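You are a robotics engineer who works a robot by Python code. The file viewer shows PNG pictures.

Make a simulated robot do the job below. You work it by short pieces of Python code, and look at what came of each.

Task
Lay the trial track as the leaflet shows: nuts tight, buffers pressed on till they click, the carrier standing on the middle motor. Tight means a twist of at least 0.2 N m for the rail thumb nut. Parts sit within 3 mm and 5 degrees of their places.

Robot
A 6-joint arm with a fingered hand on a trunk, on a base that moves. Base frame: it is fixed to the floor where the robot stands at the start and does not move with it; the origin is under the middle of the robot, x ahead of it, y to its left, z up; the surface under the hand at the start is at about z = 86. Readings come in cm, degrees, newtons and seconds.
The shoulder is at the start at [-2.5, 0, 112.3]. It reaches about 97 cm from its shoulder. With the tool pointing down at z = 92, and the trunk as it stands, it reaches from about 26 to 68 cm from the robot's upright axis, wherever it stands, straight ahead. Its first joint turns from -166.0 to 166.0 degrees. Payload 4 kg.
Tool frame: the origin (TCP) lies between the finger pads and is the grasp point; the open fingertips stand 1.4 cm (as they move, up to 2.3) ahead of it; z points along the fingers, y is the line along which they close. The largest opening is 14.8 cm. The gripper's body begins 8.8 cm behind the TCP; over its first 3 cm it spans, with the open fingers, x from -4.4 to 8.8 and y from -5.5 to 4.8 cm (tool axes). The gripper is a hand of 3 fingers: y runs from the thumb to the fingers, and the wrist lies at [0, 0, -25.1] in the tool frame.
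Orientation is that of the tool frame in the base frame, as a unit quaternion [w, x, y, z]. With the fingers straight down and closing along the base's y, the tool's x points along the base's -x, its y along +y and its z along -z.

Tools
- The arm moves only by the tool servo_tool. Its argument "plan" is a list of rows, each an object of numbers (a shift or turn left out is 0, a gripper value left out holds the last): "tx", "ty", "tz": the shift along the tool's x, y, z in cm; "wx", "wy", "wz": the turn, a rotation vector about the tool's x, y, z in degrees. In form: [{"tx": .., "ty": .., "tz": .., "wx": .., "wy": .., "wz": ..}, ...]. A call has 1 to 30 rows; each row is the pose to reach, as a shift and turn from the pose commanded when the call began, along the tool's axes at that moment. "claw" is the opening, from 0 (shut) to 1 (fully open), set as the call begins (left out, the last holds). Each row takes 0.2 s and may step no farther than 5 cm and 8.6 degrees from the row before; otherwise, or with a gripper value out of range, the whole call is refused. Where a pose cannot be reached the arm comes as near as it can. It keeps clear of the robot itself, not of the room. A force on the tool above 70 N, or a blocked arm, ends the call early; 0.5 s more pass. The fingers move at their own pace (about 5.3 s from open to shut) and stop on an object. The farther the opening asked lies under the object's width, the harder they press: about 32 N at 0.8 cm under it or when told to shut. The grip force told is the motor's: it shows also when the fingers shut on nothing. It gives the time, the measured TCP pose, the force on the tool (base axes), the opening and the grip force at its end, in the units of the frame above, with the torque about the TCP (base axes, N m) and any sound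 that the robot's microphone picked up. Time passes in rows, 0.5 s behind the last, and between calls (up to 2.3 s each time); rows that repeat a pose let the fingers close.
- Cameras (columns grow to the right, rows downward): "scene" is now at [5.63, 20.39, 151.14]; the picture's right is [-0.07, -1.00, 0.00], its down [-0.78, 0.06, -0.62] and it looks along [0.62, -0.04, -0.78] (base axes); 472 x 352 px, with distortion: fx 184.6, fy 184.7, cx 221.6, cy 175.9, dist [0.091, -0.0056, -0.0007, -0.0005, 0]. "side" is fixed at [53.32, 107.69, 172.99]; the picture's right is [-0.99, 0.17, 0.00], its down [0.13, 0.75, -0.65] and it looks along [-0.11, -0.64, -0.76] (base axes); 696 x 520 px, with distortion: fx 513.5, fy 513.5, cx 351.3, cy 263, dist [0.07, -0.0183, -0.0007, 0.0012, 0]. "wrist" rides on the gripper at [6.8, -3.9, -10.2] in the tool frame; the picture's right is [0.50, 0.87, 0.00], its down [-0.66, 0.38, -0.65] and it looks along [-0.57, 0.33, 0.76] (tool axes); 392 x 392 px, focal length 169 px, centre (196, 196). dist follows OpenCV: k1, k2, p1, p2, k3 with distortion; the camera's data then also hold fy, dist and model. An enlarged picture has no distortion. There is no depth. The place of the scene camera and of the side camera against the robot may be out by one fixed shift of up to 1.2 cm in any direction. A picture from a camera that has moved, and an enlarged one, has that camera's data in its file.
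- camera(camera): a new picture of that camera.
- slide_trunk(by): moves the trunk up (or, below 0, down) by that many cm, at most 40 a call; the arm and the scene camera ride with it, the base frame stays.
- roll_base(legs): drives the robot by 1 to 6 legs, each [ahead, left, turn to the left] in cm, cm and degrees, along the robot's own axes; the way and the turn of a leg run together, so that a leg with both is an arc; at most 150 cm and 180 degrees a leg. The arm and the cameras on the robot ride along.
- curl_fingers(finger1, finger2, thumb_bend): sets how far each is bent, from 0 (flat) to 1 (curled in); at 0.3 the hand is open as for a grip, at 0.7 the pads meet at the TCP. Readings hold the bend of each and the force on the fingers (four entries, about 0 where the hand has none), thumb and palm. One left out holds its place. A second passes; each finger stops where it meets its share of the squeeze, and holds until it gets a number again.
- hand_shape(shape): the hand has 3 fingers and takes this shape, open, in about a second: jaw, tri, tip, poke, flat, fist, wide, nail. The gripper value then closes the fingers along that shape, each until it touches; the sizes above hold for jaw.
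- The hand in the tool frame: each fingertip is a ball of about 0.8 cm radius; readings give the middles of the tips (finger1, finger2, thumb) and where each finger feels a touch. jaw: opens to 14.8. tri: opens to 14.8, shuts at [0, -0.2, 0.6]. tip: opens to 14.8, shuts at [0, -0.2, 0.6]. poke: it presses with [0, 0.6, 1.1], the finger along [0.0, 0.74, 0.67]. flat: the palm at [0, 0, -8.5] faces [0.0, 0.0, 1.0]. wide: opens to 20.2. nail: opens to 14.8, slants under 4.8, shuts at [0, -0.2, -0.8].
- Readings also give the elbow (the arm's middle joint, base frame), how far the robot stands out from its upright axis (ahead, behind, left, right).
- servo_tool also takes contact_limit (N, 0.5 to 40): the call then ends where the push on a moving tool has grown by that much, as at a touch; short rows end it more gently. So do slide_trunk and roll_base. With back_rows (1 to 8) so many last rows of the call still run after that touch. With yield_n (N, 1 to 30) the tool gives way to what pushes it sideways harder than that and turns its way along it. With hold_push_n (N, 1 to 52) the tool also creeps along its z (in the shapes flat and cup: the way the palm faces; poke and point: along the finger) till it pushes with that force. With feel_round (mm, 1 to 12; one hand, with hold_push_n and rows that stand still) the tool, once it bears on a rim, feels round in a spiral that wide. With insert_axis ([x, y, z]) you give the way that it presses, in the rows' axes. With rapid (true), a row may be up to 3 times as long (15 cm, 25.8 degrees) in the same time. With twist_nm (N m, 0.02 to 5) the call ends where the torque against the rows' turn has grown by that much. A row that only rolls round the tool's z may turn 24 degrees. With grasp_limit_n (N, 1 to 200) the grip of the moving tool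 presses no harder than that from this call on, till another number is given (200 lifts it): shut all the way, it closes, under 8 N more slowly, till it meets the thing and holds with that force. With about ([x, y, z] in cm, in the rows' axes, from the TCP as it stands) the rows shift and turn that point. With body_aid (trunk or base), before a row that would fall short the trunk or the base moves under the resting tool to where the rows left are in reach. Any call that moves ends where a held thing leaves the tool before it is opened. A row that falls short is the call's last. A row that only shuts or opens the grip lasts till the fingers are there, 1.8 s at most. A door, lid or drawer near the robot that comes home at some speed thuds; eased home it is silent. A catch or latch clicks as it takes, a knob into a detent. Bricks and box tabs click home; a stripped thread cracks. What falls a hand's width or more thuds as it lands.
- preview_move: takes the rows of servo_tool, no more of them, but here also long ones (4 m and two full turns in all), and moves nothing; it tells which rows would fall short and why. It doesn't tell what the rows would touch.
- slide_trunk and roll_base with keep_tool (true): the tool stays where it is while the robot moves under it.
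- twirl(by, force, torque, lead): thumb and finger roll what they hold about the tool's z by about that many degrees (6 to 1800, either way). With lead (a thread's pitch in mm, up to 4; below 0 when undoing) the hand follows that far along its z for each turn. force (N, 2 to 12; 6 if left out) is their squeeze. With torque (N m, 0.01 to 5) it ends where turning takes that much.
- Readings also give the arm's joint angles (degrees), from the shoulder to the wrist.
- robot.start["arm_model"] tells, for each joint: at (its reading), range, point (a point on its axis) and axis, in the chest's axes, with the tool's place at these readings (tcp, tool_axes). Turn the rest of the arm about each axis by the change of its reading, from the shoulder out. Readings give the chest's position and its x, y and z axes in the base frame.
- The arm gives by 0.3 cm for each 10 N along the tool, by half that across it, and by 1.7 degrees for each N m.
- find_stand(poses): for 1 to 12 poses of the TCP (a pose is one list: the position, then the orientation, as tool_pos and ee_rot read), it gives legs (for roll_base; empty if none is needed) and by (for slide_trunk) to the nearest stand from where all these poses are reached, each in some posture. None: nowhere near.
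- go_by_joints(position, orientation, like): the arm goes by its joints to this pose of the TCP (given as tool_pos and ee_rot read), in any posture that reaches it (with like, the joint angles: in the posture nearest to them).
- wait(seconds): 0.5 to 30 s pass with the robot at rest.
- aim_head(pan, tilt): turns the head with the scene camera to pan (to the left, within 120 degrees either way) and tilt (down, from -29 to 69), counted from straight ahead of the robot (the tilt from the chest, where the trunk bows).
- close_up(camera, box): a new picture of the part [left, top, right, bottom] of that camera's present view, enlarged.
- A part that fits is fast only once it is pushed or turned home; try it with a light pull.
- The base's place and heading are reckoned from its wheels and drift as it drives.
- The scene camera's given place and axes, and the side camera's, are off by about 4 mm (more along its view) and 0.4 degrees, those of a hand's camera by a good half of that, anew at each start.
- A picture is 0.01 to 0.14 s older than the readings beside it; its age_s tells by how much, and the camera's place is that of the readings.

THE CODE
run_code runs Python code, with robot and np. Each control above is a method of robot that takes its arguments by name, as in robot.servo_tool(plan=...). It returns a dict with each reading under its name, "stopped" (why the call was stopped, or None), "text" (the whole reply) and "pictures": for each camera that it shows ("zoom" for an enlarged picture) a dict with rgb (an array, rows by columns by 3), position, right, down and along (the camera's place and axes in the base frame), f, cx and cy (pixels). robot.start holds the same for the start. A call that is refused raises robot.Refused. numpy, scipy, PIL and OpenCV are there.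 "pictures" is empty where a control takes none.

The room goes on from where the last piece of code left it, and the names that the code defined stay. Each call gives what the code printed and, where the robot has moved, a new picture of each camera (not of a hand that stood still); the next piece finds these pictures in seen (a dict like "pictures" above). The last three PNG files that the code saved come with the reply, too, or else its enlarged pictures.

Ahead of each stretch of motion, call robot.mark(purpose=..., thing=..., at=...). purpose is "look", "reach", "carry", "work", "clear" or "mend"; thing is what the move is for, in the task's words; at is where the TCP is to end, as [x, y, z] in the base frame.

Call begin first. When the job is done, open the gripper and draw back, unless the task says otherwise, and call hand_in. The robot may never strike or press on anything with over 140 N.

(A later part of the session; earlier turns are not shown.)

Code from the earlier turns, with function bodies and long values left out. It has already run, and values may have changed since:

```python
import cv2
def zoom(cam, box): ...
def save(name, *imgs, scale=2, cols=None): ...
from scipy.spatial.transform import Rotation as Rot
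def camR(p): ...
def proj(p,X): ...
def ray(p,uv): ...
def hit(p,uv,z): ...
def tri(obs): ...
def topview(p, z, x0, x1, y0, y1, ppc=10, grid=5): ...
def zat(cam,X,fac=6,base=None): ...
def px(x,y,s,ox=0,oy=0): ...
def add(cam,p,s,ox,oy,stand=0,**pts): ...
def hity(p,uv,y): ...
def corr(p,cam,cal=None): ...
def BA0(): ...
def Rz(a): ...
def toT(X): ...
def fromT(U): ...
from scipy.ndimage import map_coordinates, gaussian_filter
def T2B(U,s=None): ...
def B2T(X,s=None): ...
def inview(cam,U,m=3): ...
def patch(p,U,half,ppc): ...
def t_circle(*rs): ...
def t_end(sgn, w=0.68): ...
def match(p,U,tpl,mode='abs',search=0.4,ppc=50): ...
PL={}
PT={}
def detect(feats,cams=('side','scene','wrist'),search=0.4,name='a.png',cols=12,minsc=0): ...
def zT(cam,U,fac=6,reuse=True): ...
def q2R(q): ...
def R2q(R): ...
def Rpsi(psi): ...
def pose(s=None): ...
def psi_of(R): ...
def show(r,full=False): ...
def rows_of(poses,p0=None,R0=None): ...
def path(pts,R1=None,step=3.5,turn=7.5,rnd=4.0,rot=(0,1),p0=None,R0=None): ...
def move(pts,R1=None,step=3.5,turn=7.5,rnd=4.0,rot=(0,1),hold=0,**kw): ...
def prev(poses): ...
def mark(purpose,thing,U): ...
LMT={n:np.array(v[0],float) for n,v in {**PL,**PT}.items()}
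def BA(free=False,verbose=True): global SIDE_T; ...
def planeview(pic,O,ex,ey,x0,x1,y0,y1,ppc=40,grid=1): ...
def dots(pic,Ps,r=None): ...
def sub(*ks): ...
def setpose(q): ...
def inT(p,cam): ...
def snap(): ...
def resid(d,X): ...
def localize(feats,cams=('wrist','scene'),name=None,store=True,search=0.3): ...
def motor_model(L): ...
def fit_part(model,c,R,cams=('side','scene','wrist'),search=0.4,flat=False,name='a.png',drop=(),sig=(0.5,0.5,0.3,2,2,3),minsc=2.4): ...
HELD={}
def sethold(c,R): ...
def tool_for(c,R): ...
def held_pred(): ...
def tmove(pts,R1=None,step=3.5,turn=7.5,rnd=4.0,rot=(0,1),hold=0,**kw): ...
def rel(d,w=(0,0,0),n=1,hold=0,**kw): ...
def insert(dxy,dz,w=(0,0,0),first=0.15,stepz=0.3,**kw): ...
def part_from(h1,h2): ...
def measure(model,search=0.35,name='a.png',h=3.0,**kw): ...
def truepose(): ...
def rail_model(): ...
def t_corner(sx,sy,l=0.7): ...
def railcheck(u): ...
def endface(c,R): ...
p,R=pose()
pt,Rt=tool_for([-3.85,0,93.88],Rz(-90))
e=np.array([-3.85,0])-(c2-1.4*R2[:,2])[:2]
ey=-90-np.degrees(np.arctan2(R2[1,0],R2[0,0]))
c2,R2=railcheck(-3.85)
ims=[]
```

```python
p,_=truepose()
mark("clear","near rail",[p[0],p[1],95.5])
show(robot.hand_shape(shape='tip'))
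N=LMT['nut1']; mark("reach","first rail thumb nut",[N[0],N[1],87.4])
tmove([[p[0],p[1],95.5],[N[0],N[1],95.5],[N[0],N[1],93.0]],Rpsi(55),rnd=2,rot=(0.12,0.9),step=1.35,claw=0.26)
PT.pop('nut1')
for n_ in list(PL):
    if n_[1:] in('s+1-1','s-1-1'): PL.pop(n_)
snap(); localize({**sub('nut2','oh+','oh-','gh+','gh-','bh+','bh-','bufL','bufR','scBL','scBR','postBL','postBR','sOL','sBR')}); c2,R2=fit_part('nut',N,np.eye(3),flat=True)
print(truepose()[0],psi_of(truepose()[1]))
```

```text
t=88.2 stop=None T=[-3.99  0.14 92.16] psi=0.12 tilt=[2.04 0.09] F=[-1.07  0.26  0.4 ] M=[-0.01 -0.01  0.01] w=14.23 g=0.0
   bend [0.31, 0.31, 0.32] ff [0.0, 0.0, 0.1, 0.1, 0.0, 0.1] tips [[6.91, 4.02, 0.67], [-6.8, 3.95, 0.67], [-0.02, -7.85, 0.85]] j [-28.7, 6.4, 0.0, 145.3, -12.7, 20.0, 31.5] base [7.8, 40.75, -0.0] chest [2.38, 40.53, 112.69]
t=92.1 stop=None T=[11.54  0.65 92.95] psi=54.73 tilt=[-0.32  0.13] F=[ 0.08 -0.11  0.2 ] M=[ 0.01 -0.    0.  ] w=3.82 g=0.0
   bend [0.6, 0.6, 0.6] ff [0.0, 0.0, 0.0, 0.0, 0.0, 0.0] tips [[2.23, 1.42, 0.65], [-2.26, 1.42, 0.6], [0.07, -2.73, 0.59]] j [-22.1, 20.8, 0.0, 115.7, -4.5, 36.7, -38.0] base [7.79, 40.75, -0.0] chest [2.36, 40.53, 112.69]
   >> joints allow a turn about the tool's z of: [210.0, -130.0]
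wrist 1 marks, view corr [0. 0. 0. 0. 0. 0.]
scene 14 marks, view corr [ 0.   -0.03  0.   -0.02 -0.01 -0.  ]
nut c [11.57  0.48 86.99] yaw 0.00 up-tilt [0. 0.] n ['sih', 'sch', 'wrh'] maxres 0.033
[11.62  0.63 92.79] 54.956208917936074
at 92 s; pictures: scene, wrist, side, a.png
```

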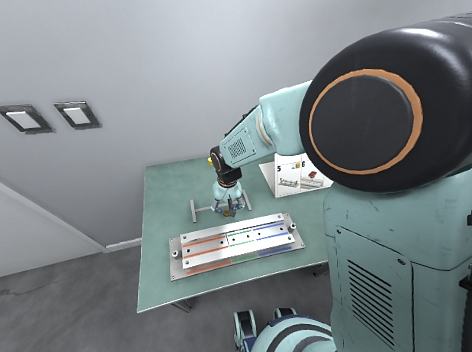

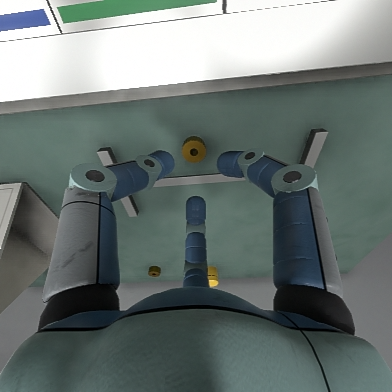

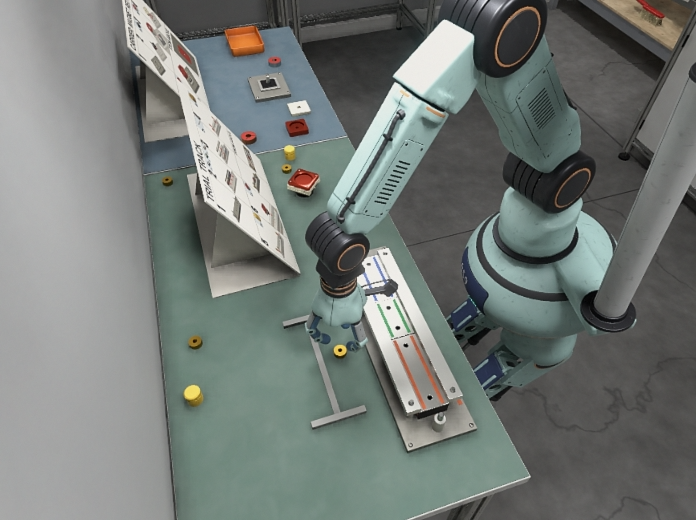

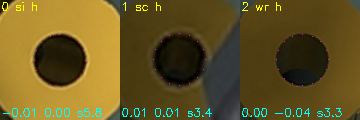

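```python
def descend(xy,z_end,R1,slow=0.6,lim=2.5):
    p0,R0=truepose(); zs=list(np.linspace(p0[2],z_end+slow,max(2,int(np.ceil((p0[2]-z_end-slow)/0.9))+1))[1:])+list(np.linspace(z_end+slow,z_end,4)[1:])
    P=[(np.array([xy[0],xy[1],z]),R1) for z in zs]
    return show(robot.servo_tool(plan=rows_of(P,p0,R0),contact_limit=lim))
descend([11.57,0.45],87.15,Rpsi(55))
snap(); print(truepose()[0]); c2,R2=fit_part('nut',N,np.eye(3),flat=True,cams=('wrist',),name=None); sethold(c2,R2)
assert np.abs(HELD['t'][:2]).max()<0.4 and truepose()[0][2]<87.6
show(robot.servo_tool(plan=[{}],claw=0.0,grasp_limit_n=8))
snap(); c2,R2=fit_part('nut',N,np.eye(3),flat=True); sethold(c2,R2); print(truepose()[0])
z1=zT('wrist',c2,3,reuse=False); z2=zT('side',c2,6,reuse=False); save('b.png',z1['rgb'],z2['rgb'][60:452,150:542],scale=1.5)
```

```text
t=95.4 stop=stopped in row 9: the force on the tool changed by as much as was asked; the commanded pose now lies on the row's line, as far along as the tool got T=[11.37  0.39 87.62] psi=54.84 tilt=[-0.36  0.02] F=[-1.23 -0.12 -0.1 ] M=[-0.02  0.    0.  ] w=3.83 g=0.1
   bend [0.6, 0.6, 0.6] ff [0.1, 0.0, 0.0, 0.0, 0.7, 0.0] tips [[2.23, 1.42, 0.65], [-2.26, 1.42, 0.6], [0.07, -2.73, 0.59]] j [-21.4, 27.3, 0.0, 116.7, -5.3, 29.3, -37.6] base [7.8, 40.75, -0.0] chest [2.37, 40.53, 112.69]
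   >> touch: [-, -, [-0.33, -2.92, 1.48]] | joints allow a turn about the tool's z of: [210.0, -130.0] | stopped in row 9: the force on the tool changed by as much as was asked; the commanded pose now lies on the row's line, as far along as the tool got
[11.45  0.51 87.32]
nut c [11.34  0.61 86.99] yaw 0.00 up-tilt [0. 0.] n ['wrh'] maxres 0.000
held at [0.15 0.02 0.33]
t=96.9 stop=None T=[11.38  0.4  87.59] psi=54.84 tilt=[-0.32  0.13] F=[-1.07  0.26 -0.2 ] M=[ 0.02  0.01 -0.03] w=1.97 g=7.9
   bend [0.65, 0.65, 0.65] ff [7.3, 7.0, 0.0, 0.1, 7.0, 0.0] tips [[1.53, 0.96, 0.62], [-1.61, 0.94, 0.53], [0.07, -1.59, 0.56]] j [-21.4, 27.3, 0.0, 116.7, -5.3, 29.2, -37.6] base [7.8, 40.75, -0.0] chest [2.37, 40.53, 112.69]
   >> mean force: [0.07, -0.1, 0.82] | touch: [[1.14, 0.52, 0.58], [-1.14, 0.82, 0.54], [0.13, -0.97, 0.61]] | joints allow a turn about the tool's z of: [210.0, -130.0]
nut c [11.49  0.5  86.99] yaw 0.00 up-tilt [0. 0.] n ['sih', 'sch'] maxres 0.014
held at [-0.04  0.    0.3 ]
[11.45  0.52 87.29]
at 97 s; pictures: scene, wrist, side, a.png, b.png
```

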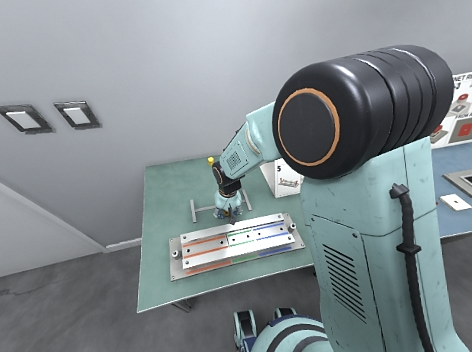

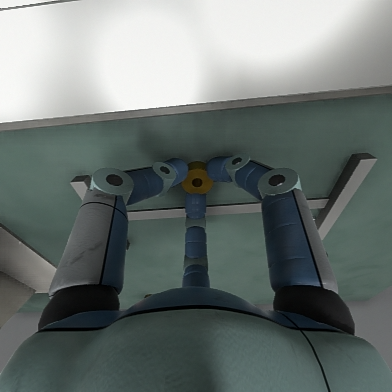

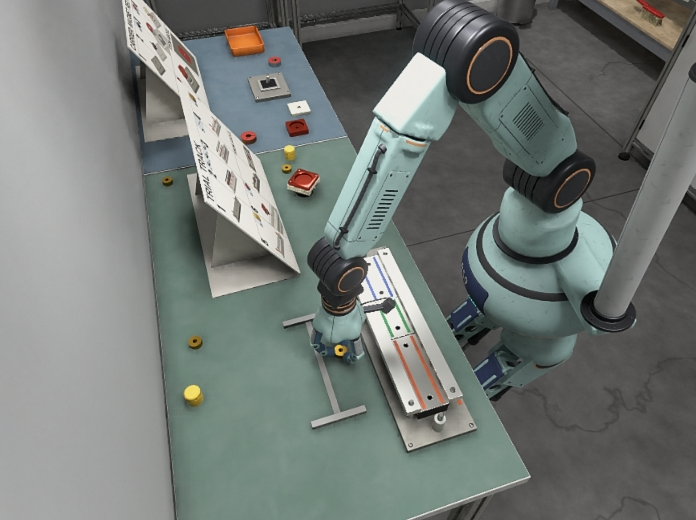

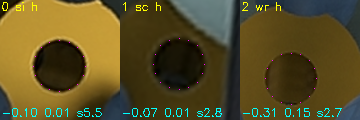

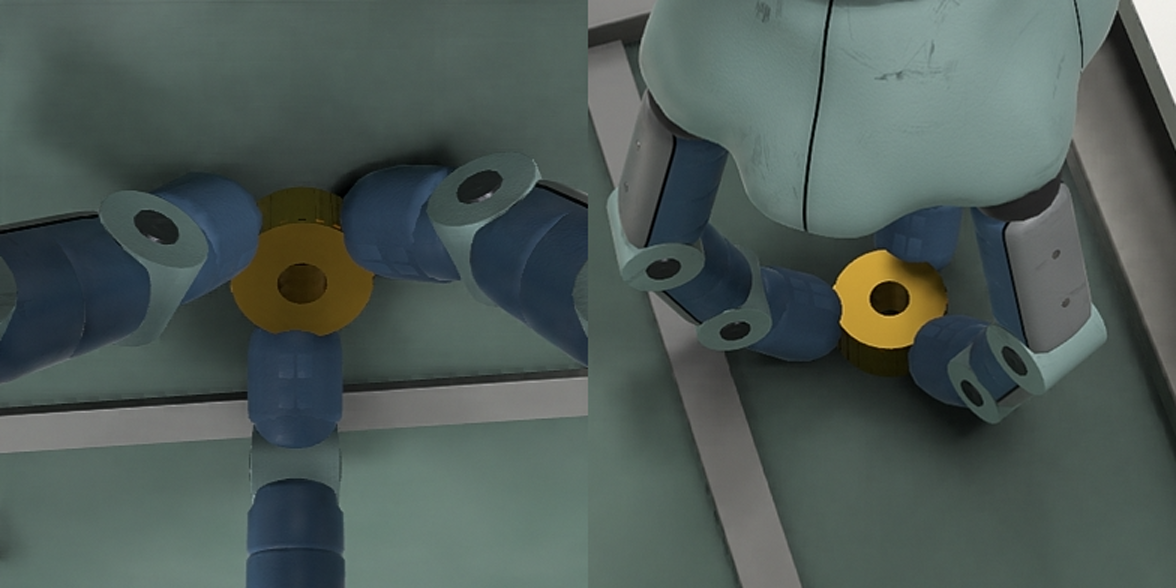

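```python
from scipy.optimize import minimize
def fit_cyl(c,R,r_out,hgt,r_in=None,top_off=0.0,cams=('side','scene','wrist'),name='a.png',tilt_sig=4):
    c=np.array(c,float); V=[]
    for cam in cams:
        if not inview(cam,c): continue
        p=zT(cam,c-[0,0,hgt/2],6 if cam!='wrist' else 3.5,reuse=False); f=p['rgb'].astype(float)
        k=p['f']/((c-p['position'])@p['along'])
        yel=100*(f[...,0]-f[...,2])/(f[...,0]+f[...,2]+15); lum=60*np.log(f[...,:2].mean(2)+10)
        V.append((p,k,yel,lum))
    a=np.linspace(0,2*np.pi,72,endpoint=False); circ=np.c_[np.cos(a),np.sin(a),0*a]
    def rings(x,p):
        R2=Rot.from_rotvec(np.radians([x[3],x[4],0])).as_matrix()@R; c2=c+x[:3]; rad=circ@R2.T
        d=p['position']-c; d=d-(d@R[:,2])*R[:,2]; fr=(circ@R.T)@d/np.linalg.norm(d)
        out=[]
        if r_in: out.append((c2+rad*r_in,rad,'lum'))
        b=fr<-0.15; out.append((c2-top_off*R2[:,2]+rad[b]*r_out,rad[b],'yel'))
        b=fr>0.15; out.append((c2-hgt*R2[:,2]+rad[b]*r_out,rad[b],'yel')); out.append((c2-top_off*R2[:,2]+rad[b]*r_out,rad[b],'lum'))
        return out
    x=np.zeros(5)
    for sg in(0.1,0.05,0.025):
        G=[{ch:(gaussian_filter(im,max(sg*k,0.8),order=(0,1))*max(sg*k,0.8),gaussian_filter(im,max(sg*k,0.8),order=(1,0))*max(sg*k,0.8)) for ch,im in(('yel',yel),('lum',lum))} for p,k,yel,lum in V]
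        def cost(y):
            x=y*[.1,.1,.1,3,3]; s=0
            for (p,k,yel,lum),g in zip(V,G):
                for P,rad,ch in rings(x,p):
                    uv=proj(p,P); t=proj(p,P+0.01*np.cross(R[:,2],rad))-uv; n=np.c_[t[:,1],-t[:,0]]; n/=np.linalg.norm(n,axis=1,keepdims=True)
                    n*=np.sign(((proj(p,P+0.01*rad)-uv)*n).sum(1))[:,None]
                    rc=[uv[:,1],uv[:,0]]; d=map_coordinates(g[ch][0],rc,order=1)*n[:,0]+map_coordinates(g[ch][1],rc,order=1)*n[:,1]
                    d=-d if ch=='yel' else np.abs(d)*np.clip((map_coordinates(yel,rc,order=1)-20)/15,0,1)
                    s+=np.sqrt(np.maximum(d,0)+0.5).sum()
            return -s+0.5*((x[3:]/tilt_sig)**2).sum()
        y0=x/[.1,.1,.1,3,3]; x=minimize(cost,y0,method='Nelder-Mead',options=dict(initial_simplex=np.vstack([y0,y0+np.eye(5)*sg*8]),xatol=0.02,fatol=0.02,maxfev=500)).x*[.1,.1,.1,3,3]
    R2=Rot.from_rotvec(np.radians([x[3],x[4],0])).as_matrix()@R; c2=c+x[:3]; tiles=[]
    for p,k,yel,lum in V:
        u0,v0=proj(p,c2-hgt/2*R2[:,2])[0]; s=300/(k*(2*r_out+hgt+0.6)); M=np.array([[s,0,150-s*u0],[0,s,150-s*v0]])
        im=cv2.warpAffine(np.ascontiguousarray(p['rgb']),M,(300,300),flags=cv2.INTER_CUBIC)
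        for P,rad,ch in rings(x,p):
            for u,v in proj(p,P)[::2]: cv2.circle(im,(int(round(s*(u-u0)+150)),int(round(s*(v-v0)+150))),1,(255,0,255),-1)
        tiles.append(im)
    if name: save(name,*tiles,scale=1)
    print('cyl top',c2,'up-tilt',np.degrees(R2[:2,2]),'bottom',c2-hgt*R2[:,2])
    return c2,R2
NEAR=['sOL','sOR','sGL','sGR','sBL','sBR','postFL','postBL','postFR','postBR','bufL','bufR','oh+','oh-','gh+','gh-','bh+','bh-','scFL','scBL','scFR','scBR']
def nutcheck(post,cams=('side','scene','wrist')):
    snap(); localize(sub(*[n for n in NEAR if n!=post])); c,R=fit_cyl(*held_pred(),1.21,1.2,0.42,cams=cams); sethold(c,R)
    print('bottom - stud tip',c-1.2*R[:,2]-LMT[post],'tcp',truepose()[0],'tool tilt',np.degrees(truepose()[1][:2,2])); return c,R
HELD['t']=np.array([0.15,0.02,0.3])
Pst=LMT['postFL']; Rt=Rpsi(55); pt=Pst+[0,0,1.2+0.9]-Rt@HELD['t']; p,_=truepose()
mark("carry","first rail thumb nut",pt-[0,0,1.1])
tmove([[p[0],p[1],96],[pt[0],pt[1],96],pt],Rt,rnd=2.0,step=3)
c2,R2=nutcheck('postFL')
```

```text
t=100.0 stop=None T=[-3.84 16.65 94.66] psi=54.73 tilt=[ 0.04 -0.51] F=[-0.58 -0.52  0.3 ] M=[0.   0.   0.03] w=2.01 g=8.0
   bend [0.65, 0.65, 0.65] ff [7.7, 6.9, 0.0, 0.1, 6.9, 0.0] tips [[1.52, 0.88, 0.48], [-1.61, 0.94, 0.53], [-0.04, -1.6, 0.49]] j [-53.2, 14.5, 0.0, 127.4, -11.8, 34.4, -0.7] base [7.8, 40.75, -0.0] chest [2.37, 40.54, 112.69]
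   >> touch: [[1.12, 0.6, 0.48], [-1.1, 0.77, 0.49], [0.15, -1.01, 0.46]] | joints allow a turn about the tool's z of: [170.0, -170.0]
wrist 8 marks, view corr [-0.02 -0.02 -0.08  0.04 -0.07  0.06]
scene 10 marks, view corr [-0.   -0.   -0.    0.   -0.   -0.01]
cyl top [-3.77 16.61 94.08] up-tilt [1.75 3.  ] bottom [-3.81 16.54 92.88]
held at [0.15 0.06 0.38]
bottom - stud tip [ 0.04 -0.05  0.72] tcp [-3.69 16.48 94.46] tool tilt [ 0.09 -0.52]
at 100 s; pictures: scene, wrist, side, a.png
```

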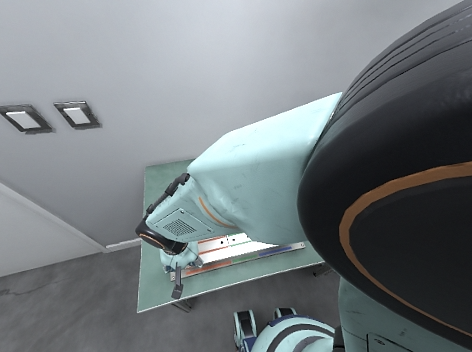

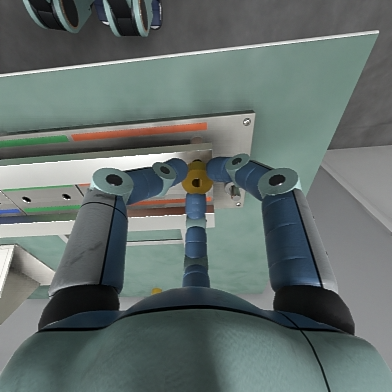

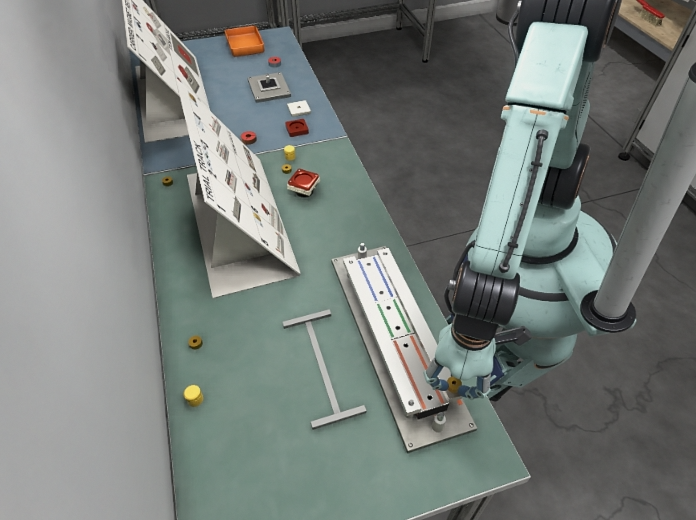

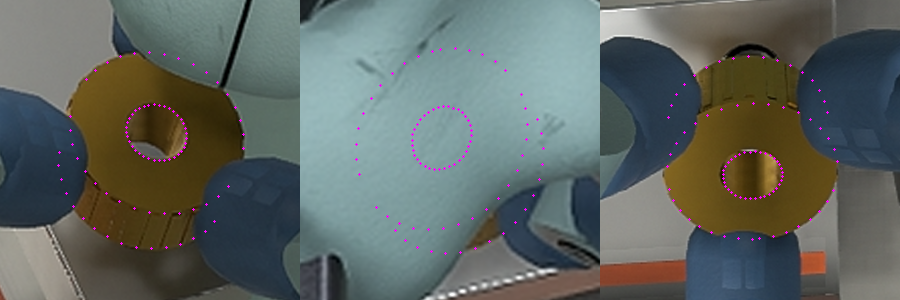

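```python
TM=np.array([6.65,-3.84,-10.18]); sethold(c2,R2)
def upright(R,k=1.0):
    z=R[:,2]; ax=np.cross(z,[0,0,1]); return Rot.from_rotvec(k*ax/max(np.linalg.norm(ax),1e-9)*np.arccos(z[2])).as_matrix()@R
pt,Rt=tool_for(Pst+[0,0,1.2+0.2],upright(R2,0.85))
tmove([pt],Rt,step=0.4,turn=1.6)
c2,R2=nutcheck('postFL',cams=('side','wrist'))
```

```text
held at [-0.03  0.16  0.38]
t=100.8 stop=None T=[-3.79 16.45 94.17] psi=55.21 tilt=[1.68 2.05] F=[ 0.   0.  -0.3] M=[-0.01 -0.01 -0.01] w=1.99 g=7.7
   bend [0.65, 0.65, 0.65] ff [7.7, 6.7, 0.0, 0.0, 6.4, 0.1] tips [[1.47, 0.93, 0.56], [-1.59, 1.03, 0.51], [0.0, -1.52, 0.48]] j [-52.5, 13.6, 0.0, 130.1, -11.9, 29.4, -1.4] base [7.79, 40.75, -0.0] chest [2.37, 40.53, 112.69]
   >> touch: [[1.12, 0.6, 0.42], [-1.02, 0.7, 0.53], [0.03, -0.94, 0.53]] | joints allow a turn about the tool's z of: [170.0, -170.0]
wrist 7 marks, view corr [-0.03  0.03 -0.05 -0.04 -0.1  -0.01]
scene 9 marks, view corr [-0.01 -0.01 -0.01 -0.01  0.01 -0.02]
cyl top [-3.84 16.52 93.6 ] up-tilt [-1.73 -1.13] bottom [-3.8  16.55 92.4 ]
held at [-0.04  0.16  0.42]
bottom - stud tip [ 0.05 -0.05  0.23] tcp [-3.97 16.4  94.01] tool tilt [1.76 2.17]
at 101 s; pictures: scene, wrist, side, a.png
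```

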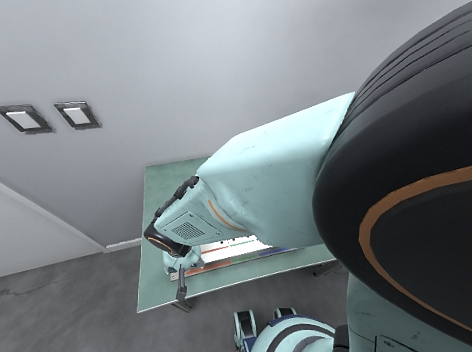

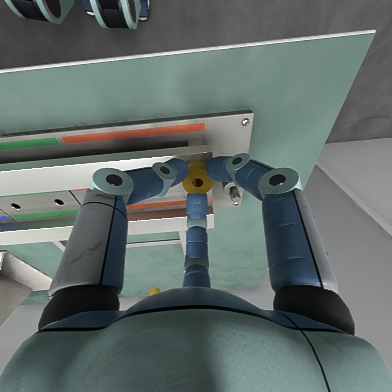

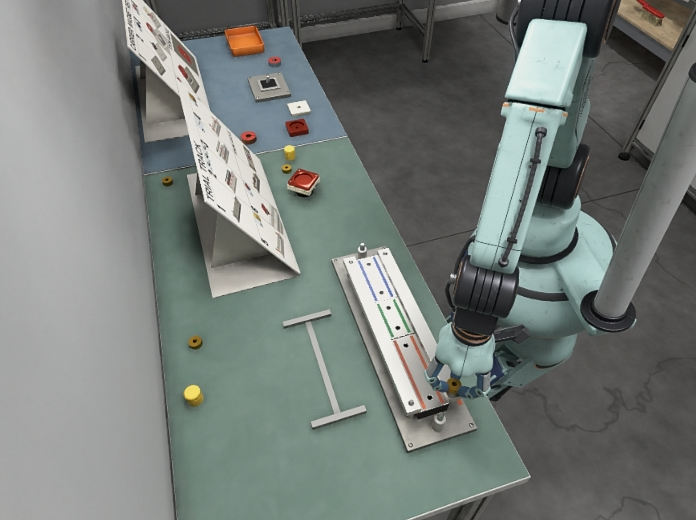

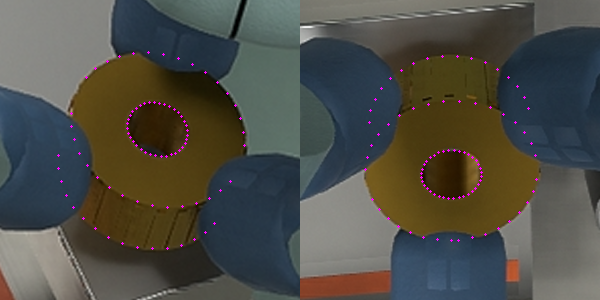

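```python
Rt=Rpsi(55); hb=HELD['t']+[0,0,1.2]; p0,R0=truepose()
P=[(Pst+[0,0,dz]-Rt@hb,Rt) for dz in(0.12,0.05,-0.1,-0.25,-0.4,-0.55)]
show(robot.servo_tool(plan=rows_of(P,p0,R0),contact_limit=3))
c2,R2=nutcheck('postFL',cams=('side','wrist'))
```

```text
t=102.4 stop=stopped in row 5: the force on the tool changed by as much as was asked; the commanded pose now lies on the row's line, as far along as the tool got T=[-3.77 16.56 93.83] psi=54.84 tilt=[-0.19 -0.17] F=[ 0.1  -0.01 -0.9 ] M=[0.03 0.06 0.  ] w=1.99 g=7.9
   bend [0.65, 0.65, 0.65] ff [7.3, 7.0, 0.1, 0.1, 6.3, 0.0] tips [[1.5, 0.93, 0.56], [-1.59, 1.03, 0.51], [-0.06, -1.61, 0.6]] j [-52.8, 15.7, 0.0, 127.8, -11.4, 32.6, -1.1] base [7.8, 40.75, -0.0] chest [2.38, 40.53, 112.69]
   >> touch: [[1.12, 0.68, 0.54], [-1.11, 0.79, 0.51], [0.12, -0.94, 0.46]] | joints allow a turn about the tool's z of: [170.0, -170.0] | stopped in row 5: the force on the tool changed by as much as was asked; the commanded pose now lies on the row's line, as far along as the tool got
wrist 8 marks, view corr [ 0.1   0.03  0.02 -0.05  0.03 -0.08]
scene 8 marks, view corr [-0.02  0.    0.    0.    0.   -0.04]
cyl top [-3.84 16.6  93.1 ] up-tilt [-0.16  0.19] bottom [-3.84 16.6  91.9 ]
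held at [-0.04  0.13  0.4 ]
bottom - stud tip [ 0.01 -0.   -0.26] tcp [-3.95 16.52 93.51] tool tilt [-0.22 -0.09]
at 102 s; pictures: scene, wrist, side, a.png
```

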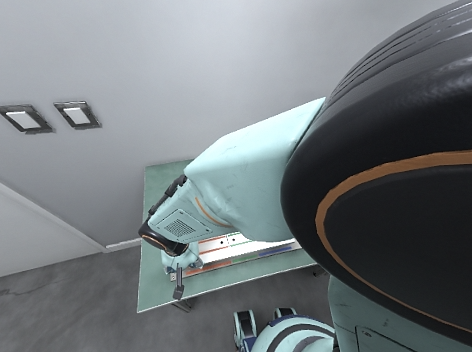

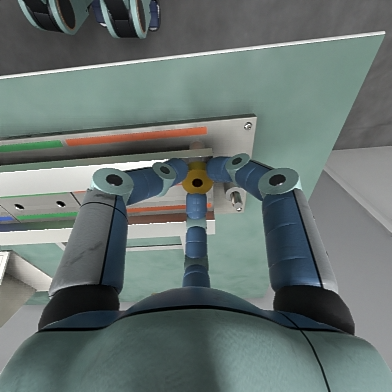

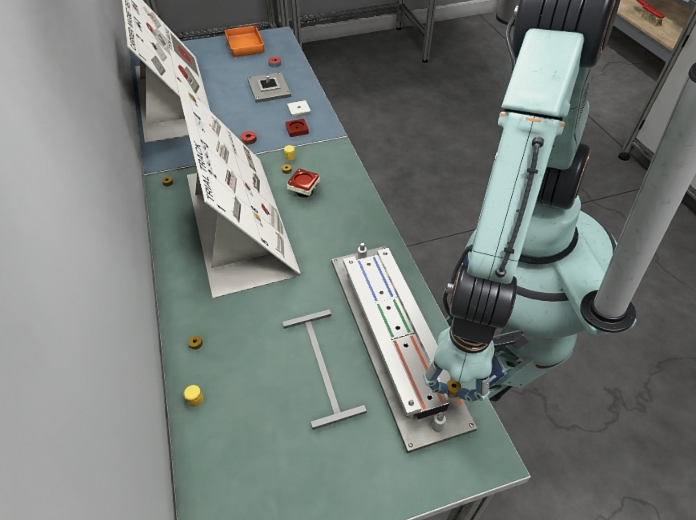

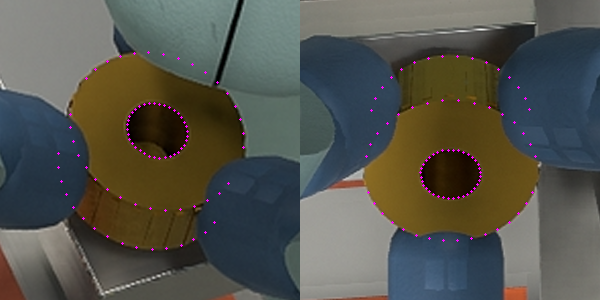

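```python
mark("work","first rail thumb nut",truepose()[0]-[0,0,0.52])
r=show(robot.twirl(by=360,lead=1.25,torque=0.3))
c2,R2=nutcheck('postFL',cams=('side','wrist'))
```

```text
t=124.5 stop=None T=[-3.66 16.64 93.59] psi=54.48 tilt=[-0.28 -0.38] F=[0.01 0.1  0.4 ] M=[0.03 0.04 0.02] w=2.93 g=0.1
   bend [0.63, 0.62, 0.62] ff [0.0, 0.0, 0.1, 0.0, 0.0, 0.0] tips [[1.92, 1.15, 0.49], [-1.93, 1.07, 0.63], [0.01, -2.23, 0.66]] j [-52.8, 16.1, 0.0, 127.3, -11.4, 32.9, -1.0] base [7.8, 40.75, -0.0] chest [2.37, 40.53, 112.69]
   >> mean force: [0.32, -0.11, -0.95] | fingers rolled: 360.0 | strokes: 4
wrist 8 marks, view corr [-0.01 -0.03 -0.04  0.04 -0.08  0.  ]
scene 8 marks, view corr [-0.01 -0.   -0.    0.    0.   -0.03]
cyl top [-3.85 16.6  92.97] up-tilt [-0.46  0.79] bottom [-3.84 16.59 91.78]
held at [ 0.01 -0.04  0.44]
bottom - stud tip [ 0.01 -0.01 -0.39] tcp [-3.81 16.63 93.41] tool tilt [-0.29 -0.26]
at 124 s; pictures: scene, wrist, side, a.png
```

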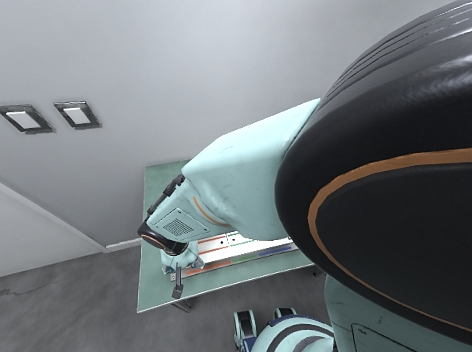

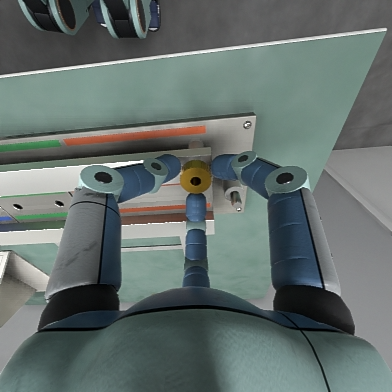

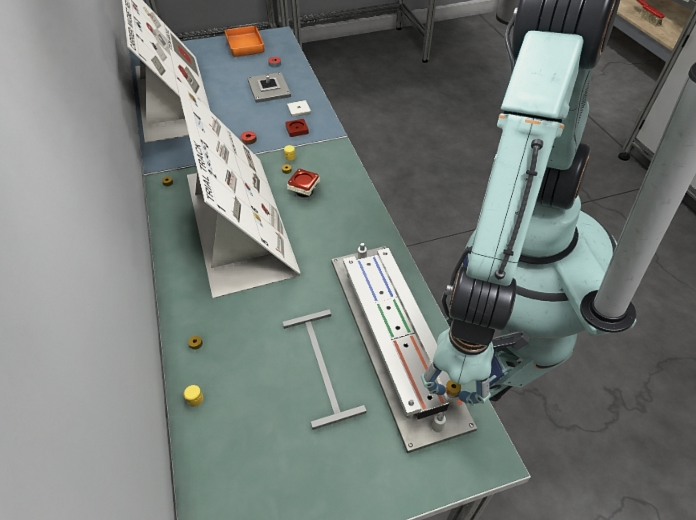

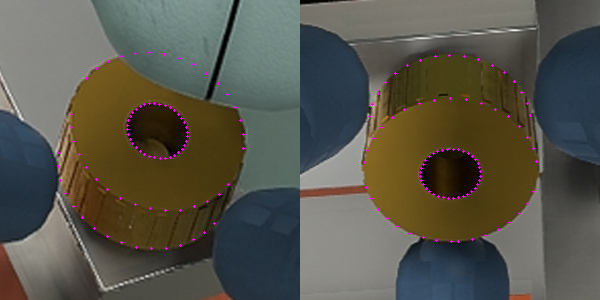

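```python
r=show(robot.twirl(by=1440,lead=1.25,torque=0.3))
c2,R2=nutcheck('postFL',cams=('side','wrist'))
```

```text
t=188.0 stop=None T=[-3.4  16.54 93.31] psi=-96.50 tilt=[-0.41  0.4 ] F=[ 0.31  0.05 -0.6 ] M=[-0.   -0.02  0.02] w=5.07 g=0.1
   bend [0.57, 0.56, 0.56] ff [0.0, 0.1, 0.1, 0.0, 0.0, 0.1] tips [[2.83, 1.65, 0.6], [-2.89, 1.72, 0.54], [-0.01, -3.31, 0.57]] j [-52.0, 16.5, 0.0, 127.5, -10.6, 31.5, 148.6] base [7.8, 40.75, -0.0] chest [2.37, 40.53, 112.69]
   >> mean force: [0.52, -1.04, 0.37] | fingers rolled: 1230.0 | strokes: 8
wrist 7 marks, view corr [-0.02  0.04 -0.07  0.02  0.02  0.05]
scene 9 marks, view corr [-0.01  0.    0.    0.01  0.01 -0.02]
cyl top [-3.84 16.61 92.6 ] up-tilt [0.64 1.05] bottom [-3.85 16.59 91.4 ]
held at [-0.34 -0.03  0.41]
bottom - stud tip [-0.   -0.   -0.76] tcp [-3.5  16.55 93.01] tool tilt [-0.27  0.33]
at 188 s; pictures: scene, wrist, side, a.png
```

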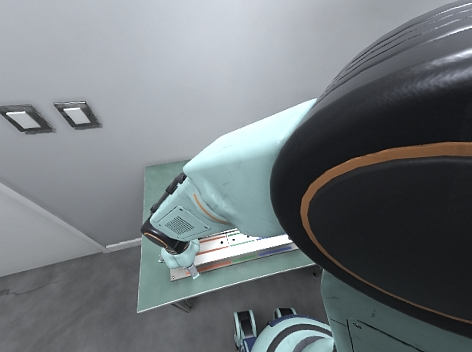

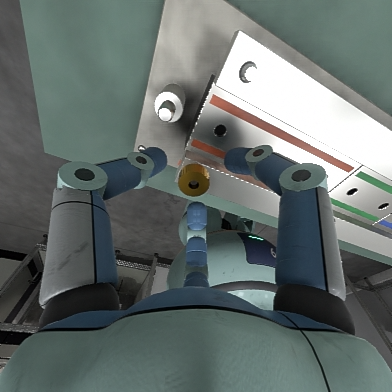

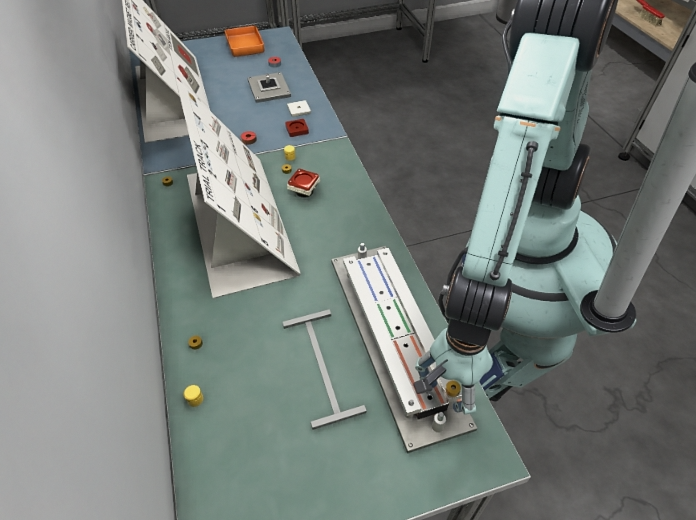

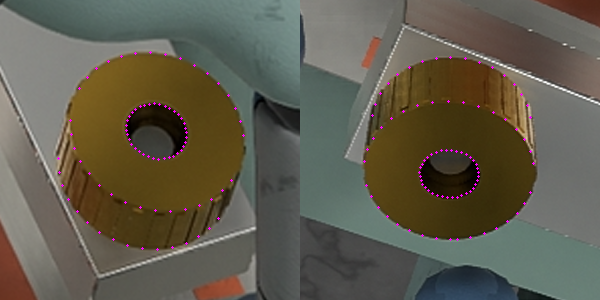

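```python
print(r['text']); print([k for k in r.keys() if k not in robot.start])
```

```text
time_s: 188.0
tool_pos: [29.32, 70.2, 93.16]
ee_rot: [-0.003, 1.0, 0.018, -0.004]
wrist_force: [0.3, 0.1, -0.6]
mean force: [0.52, -1.04, 0.37]
wrist_torque: [0.0, -0.02, 0.02]
width: 5.07
grasp_force: 0.1
shape: tip
bend: [0.57, 0.56, 0.56]
finger forces: [0.0, 0.1, 0.1, 0.0, 0.0, 0.1]
fingertips: [[2.83, 1.65, 0.6], [-2.89, 1.72, 0.54], [-0.01, -3.31, 0.57]]
joint angles: [-52.0, 16.5, 0.0, 127.5, -10.6, 31.5, 148.6]
elbow: [18.96, 51.46, 145.66]
trunk travel left (down, up): [-27.3, 4.4]
robot x, y, heading: [7.8, 40.75, -0.0]
stands out: [30.9, 28.0, 37.1, 26.0]
chest position: [2.37, 40.53, 112.69]
chest axes: [[0.9909, -0.001, -0.1347], [0.001, 1.0, 0.0], [0.1347, -0.0001, 0.9909]]
head pan, tilt: [-4.1, 51.3]
fingers rolled: 1230.0
strokes: 8
['mean force', 'fingers rolled', 'strokes']
at 188 s; pictures: none, as the robot has not moved
```

```python
def roll_rows(deg,step=22,dz=0.0,d=(0,0,0),Rfix=None):
    n=max(1,int(np.ceil(abs(deg)/step)))+(2 if abs(deg)>2*step else 0)
    v=np.minimum(1,np.minimum(np.arange(1,n+1),np.arange(n,0,-1))/3); f=np.cumsum(v)/v.sum()
    return [dict(wz=round(float(deg*x),2),tx=round(float(d[0]*x),3),ty=round(float(d[1]*x),3),tz=round(float((d[2]+dz)*x),3)) for x in f]
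p0,R0=truepose(); d=R0.T@(np.array([-3.85,16.6,92.98])-p0); print(d)
rows=roll_rows(-110,d=d)
try: show(robot.servo_tool(plan=rows,claw=0.22))
except robot.Refused as e: print('refused',e); show(robot.servo_tool(plan=roll_rows(-110,step=8,d=d),claw=0.22))
c2,R2=nutcheck('postFL',cams=('side','wrist')) if False else (None,None)
snap(); localize(sub(*[n for n in NEAR if n!='postFL']),cams=('wrist',)); print(truepose()[0],np.degrees(truepose()[1][:2,2]))
```

```text
[-0.36 -0.01  0.03]
t=189.8 stop=None T=[-3.76 16.8  93.31] psi=13.71 tilt=[-0.66  0.29] F=[-0.77 -0.39  0.8 ] M=[-0.06 -0.03  0.01] w=3.27 g=0.0
   bend [0.61, 0.61, 0.61] ff [0.0, 1.1, 0.1, 0.0, 0.0, 0.0] tips [[2.17, 1.19, 0.57], [-2.07, 1.14, 0.5], [-0.09, -2.43, 0.57]] j [-52.4, 16.4, 0.0, 127.7, -10.5, 31.8, 38.9] base [7.8, 40.75, -0.0] chest [2.37, 40.53, 112.69]
   >> touch: [-, [-2.22, 0.81, 1.51], -] | joints allow a turn about the tool's z of: [130.0, -210.0]
wrist 8 marks, view corr [-0.07  0.13 -0.02 -0.02 -0.01 -0.07]
[-3.86 16.68 93.09] [-0.47  0.32]
at 190 s; pictures: scene, wrist, side, 1090_zoom.png, 1091_zoom.png, 1092_zoom.png
```

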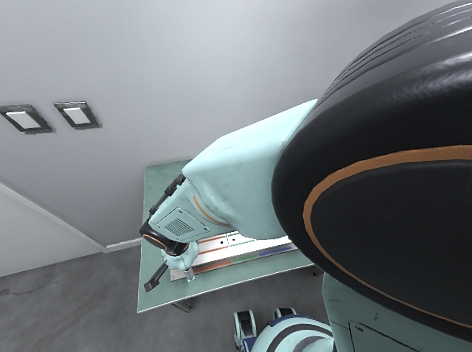

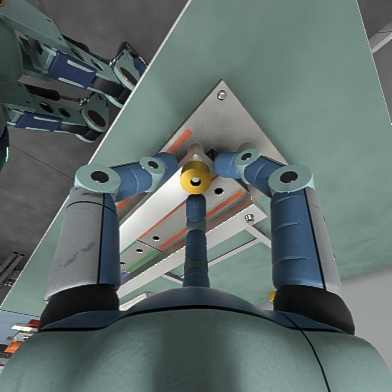

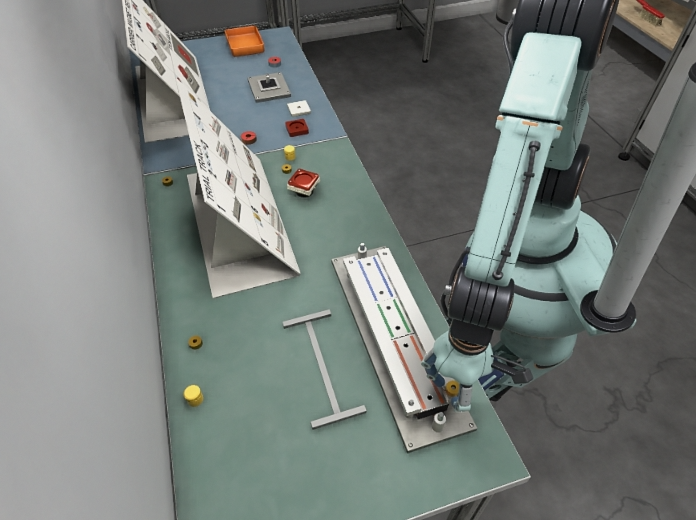

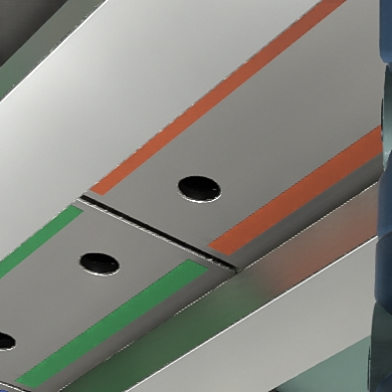

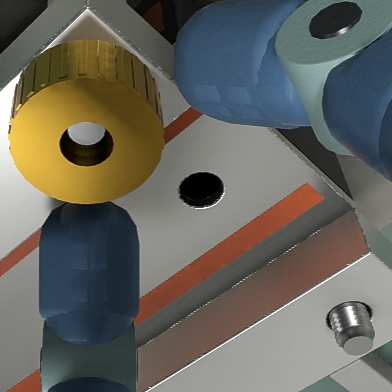

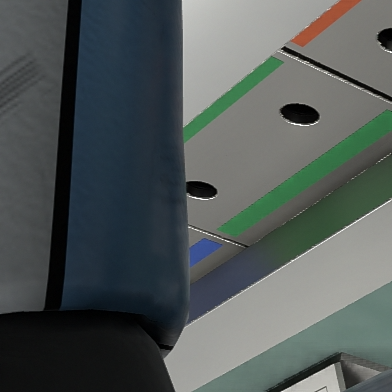

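```python
p0,R0=truepose(); d=R0.T@np.array([0,-0.07,0.03])
show(robot.servo_tool(plan=[dict(tx=float(d[0]),ty=float(d[1]),tz=float(d[2]))]*4,claw=0.0,grasp_limit_n=20))
r=show(robot.servo_tool(plan=[dict(wz=4.0*k) for k in range(1,26)],twist_nm=0.3))
snap(); z1=zT('wrist',[-3.85,16.6,92.3],3,reuse=False); z2=zT('side',[-3.85,16.6,92.3],6,reuse=False); save('b.png',z1['rgb'],z2['rgb'][60:452,150:542],scale=1.3)
```

```text
t=191.8 stop=None T=[-3.6  16.59 93.3 ] psi=13.46 tilt=[-0.58  0.22] F=[ 0.01  0.1  -0.4 ] M=[-0.01 -0.01  0.02] w=1.93 g=13.7
   bend [0.66, 0.66, 0.65] ff [12.6, 11.8, 0.0, 0.0, 13.5, 0.0] tips [[1.38, 0.82, 0.46], [-1.34, 0.89, 0.5], [0.03, -1.73, 0.62]] j [-52.3, 16.5, 0.0, 127.6, -10.4, 31.8, 38.9] base [7.8, 40.75, -0.0] chest [2.38, 40.54, 112.69]
   >> mean force: [0.05, 0.42, 0.02] | touch: [[0.98, 0.57, 0.46], [-0.96, 0.53, 0.46], [-0.05, -1.2, 0.59]] | joints allow a turn about the tool's z of: [130.0, -210.0]
t=193.9 stop=stopped in row 7: the torque grew by the amount asked; the commanded pose is now the measured one T=[-3.78 16.52 93.32] psi=-7.99 tilt=[-0.41  0.55] F=[ 0.57 -2.92 -0.2 ] M=[-0.02  0.    0.28] w=1.84 g=20.1
   bend [0.66, 0.67, 0.65] ff [21.0, 19.9, 0.1, 0.0, 23.9, 0.0] tips [[1.66, 0.53, 0.5], [-1.1, 1.0, 0.47], [0.03, -1.73, 0.62]] j [-52.1, 16.3, 0.0, 128.0, -10.5, 31.4, 60.1] base [7.8, 40.75, -0.0] chest [2.38, 40.51, 112.69]
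   >> touch: [[1.24, 0.32, 0.59], [-0.75, 0.72, 0.43], [0.09, -1.25, 0.54]] | joints allow a turn about the tool's z of: [110.0, -230.0] | stopped in row 7: the torque grew by the amount asked; the commanded pose is now the measured one
at 194 s; pictures: scene, wrist, side, b.png
```

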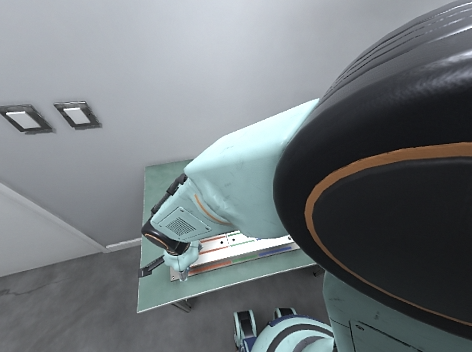

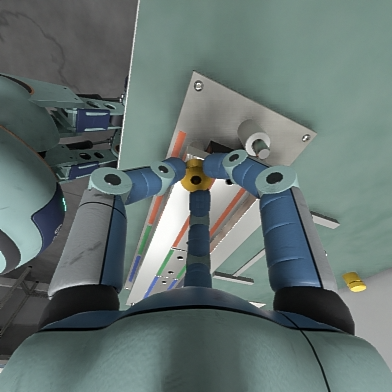

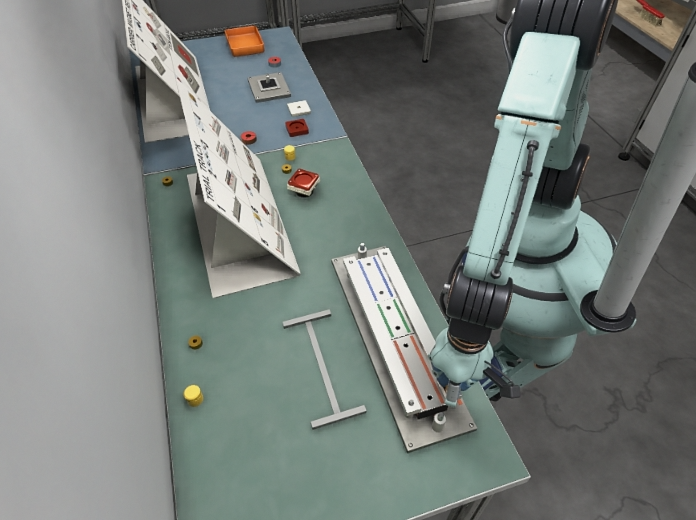

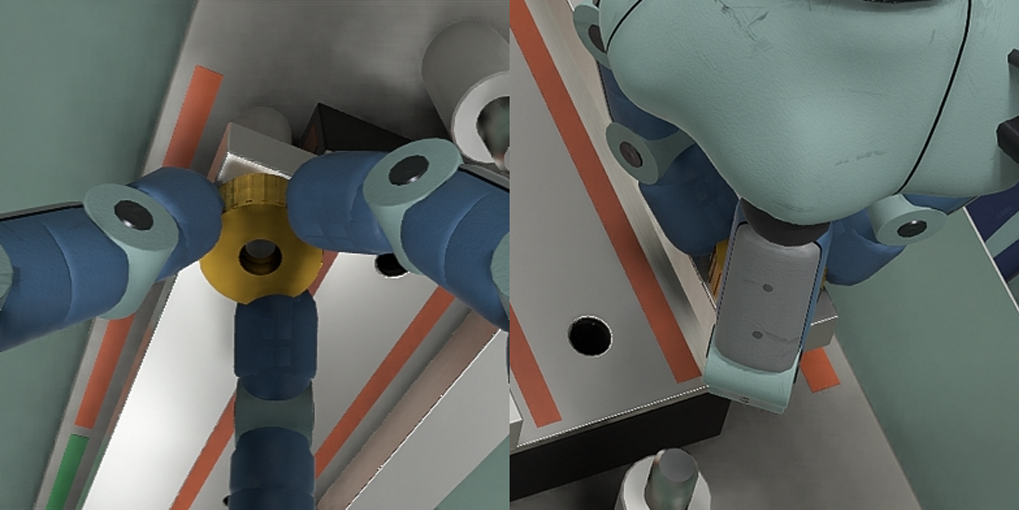

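```python
def nut_done(post):
    PL.pop(post,None); n='n'+post[4:]; LMT[n]=np.array([LMT[post][0],LMT[post][1],92.59]); PL[n]=(LMT[n],t_circle(0.42),'dark'); NEAR.append(n)
nut_done('postFL')
p,_=truepose()
mark("clear","first rail thumb nut",[p[0],p[1],96])
show(robot.servo_tool(plan=[{}],claw=0.26))
N=LMT['nut2']; mark("reach","second rail thumb nut",[N[0],N[1],87.35])
p,_=pose()
move([[p[0],p[1],97],[N[0],N[1],94],[N[0],N[1],89.8]],Rpsi(0),rnd=2,rot=(0.12,0.9))
PT.pop('nut2')
def looknut(N):
    snap(); localize(sub(*NEAR),cams=('scene',),store=False); ce,_=fit_part('nut',N,np.eye(3),flat=True,cams=('side','scene'),name=None)
    cw,_=fit_part('nut',N,np.eye(3),flat=True,cams=('wrist',),search=0.6,minsc=1.8); print('tcp',truepose()[0],psi_of(truepose()[1]),np.degrees(truepose()[1][:2,2])); return cw
cw=looknut(N)
```

```text
t=195.2 stop=None T=[-3.68 16.57 93.24] psi=-8.23 tilt=[-0.34  0.46] F=[ 0.72 -0.61  2.7 ] M=[-0.06 -0.02  0.01] w=4.04 g=0.0
   bend [0.59, 0.58, 0.6] ff [0.1, 2.4, 0.0, 0.1, 0.0, 0.0] tips [[2.38, 1.35, 0.6], [-2.68, 1.4, 0.55], [-0.09, -2.68, 0.59]] j [-52.2, 16.3, 0.0, 127.9, -10.6, 31.5, 60.8] base [7.8, 40.75, -0.0] chest [2.37, 40.52, 112.69]
   >> mean force: [0.47, -0.91, 0.74] | touch: [-, [-2.54, 1.54, 1.47], -] | joints allow a turn about the tool's z of: [110.0, -230.0]
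t=199.5 stop=None T=[ 37.76 -10.5   89.75] psi=-0.53 tilt=[ 0.32 -0.03] F=[-0.48  0.17 -1.  ] M=[-0.01  0.02  0.01] w=3.86 g=0.0
   bend [0.59, 0.6, 0.6] ff [0.0, 0.0, 0.1, 0.1, 0.1, 0.0] tips [[2.38, 1.35, 0.6], [-2.42, 1.38, 0.63], [-0.09, -2.68, 0.59]] j [-7.7, 58.5, 0.0, 45.3, -1.1, 68.3, -0.1] base [7.8, 40.75, -0.0] chest [2.38, 40.53, 112.69]
   >> joints allow a turn about the tool's z of: [170.0, -170.0]
scene 18 marks, view corr [ 0.01  0.02  0.    0.02 -0.01 -0.  ]
nut c [ 37.9  -10.34  86.99] yaw 0.00 up-tilt [0. 0.] n ['sih', 'sch'] maxres 0.011
nut c [ 37.87 -10.3   86.99] yaw 0.00 up-tilt [0. 0.] n ['wrh'] maxres 0.000
tcp [ 37.69 -10.53  89.53] -0.29462678015616817 [ 0.31 -0.04]
at 200 s; pictures: scene, wrist, side, a.png
```

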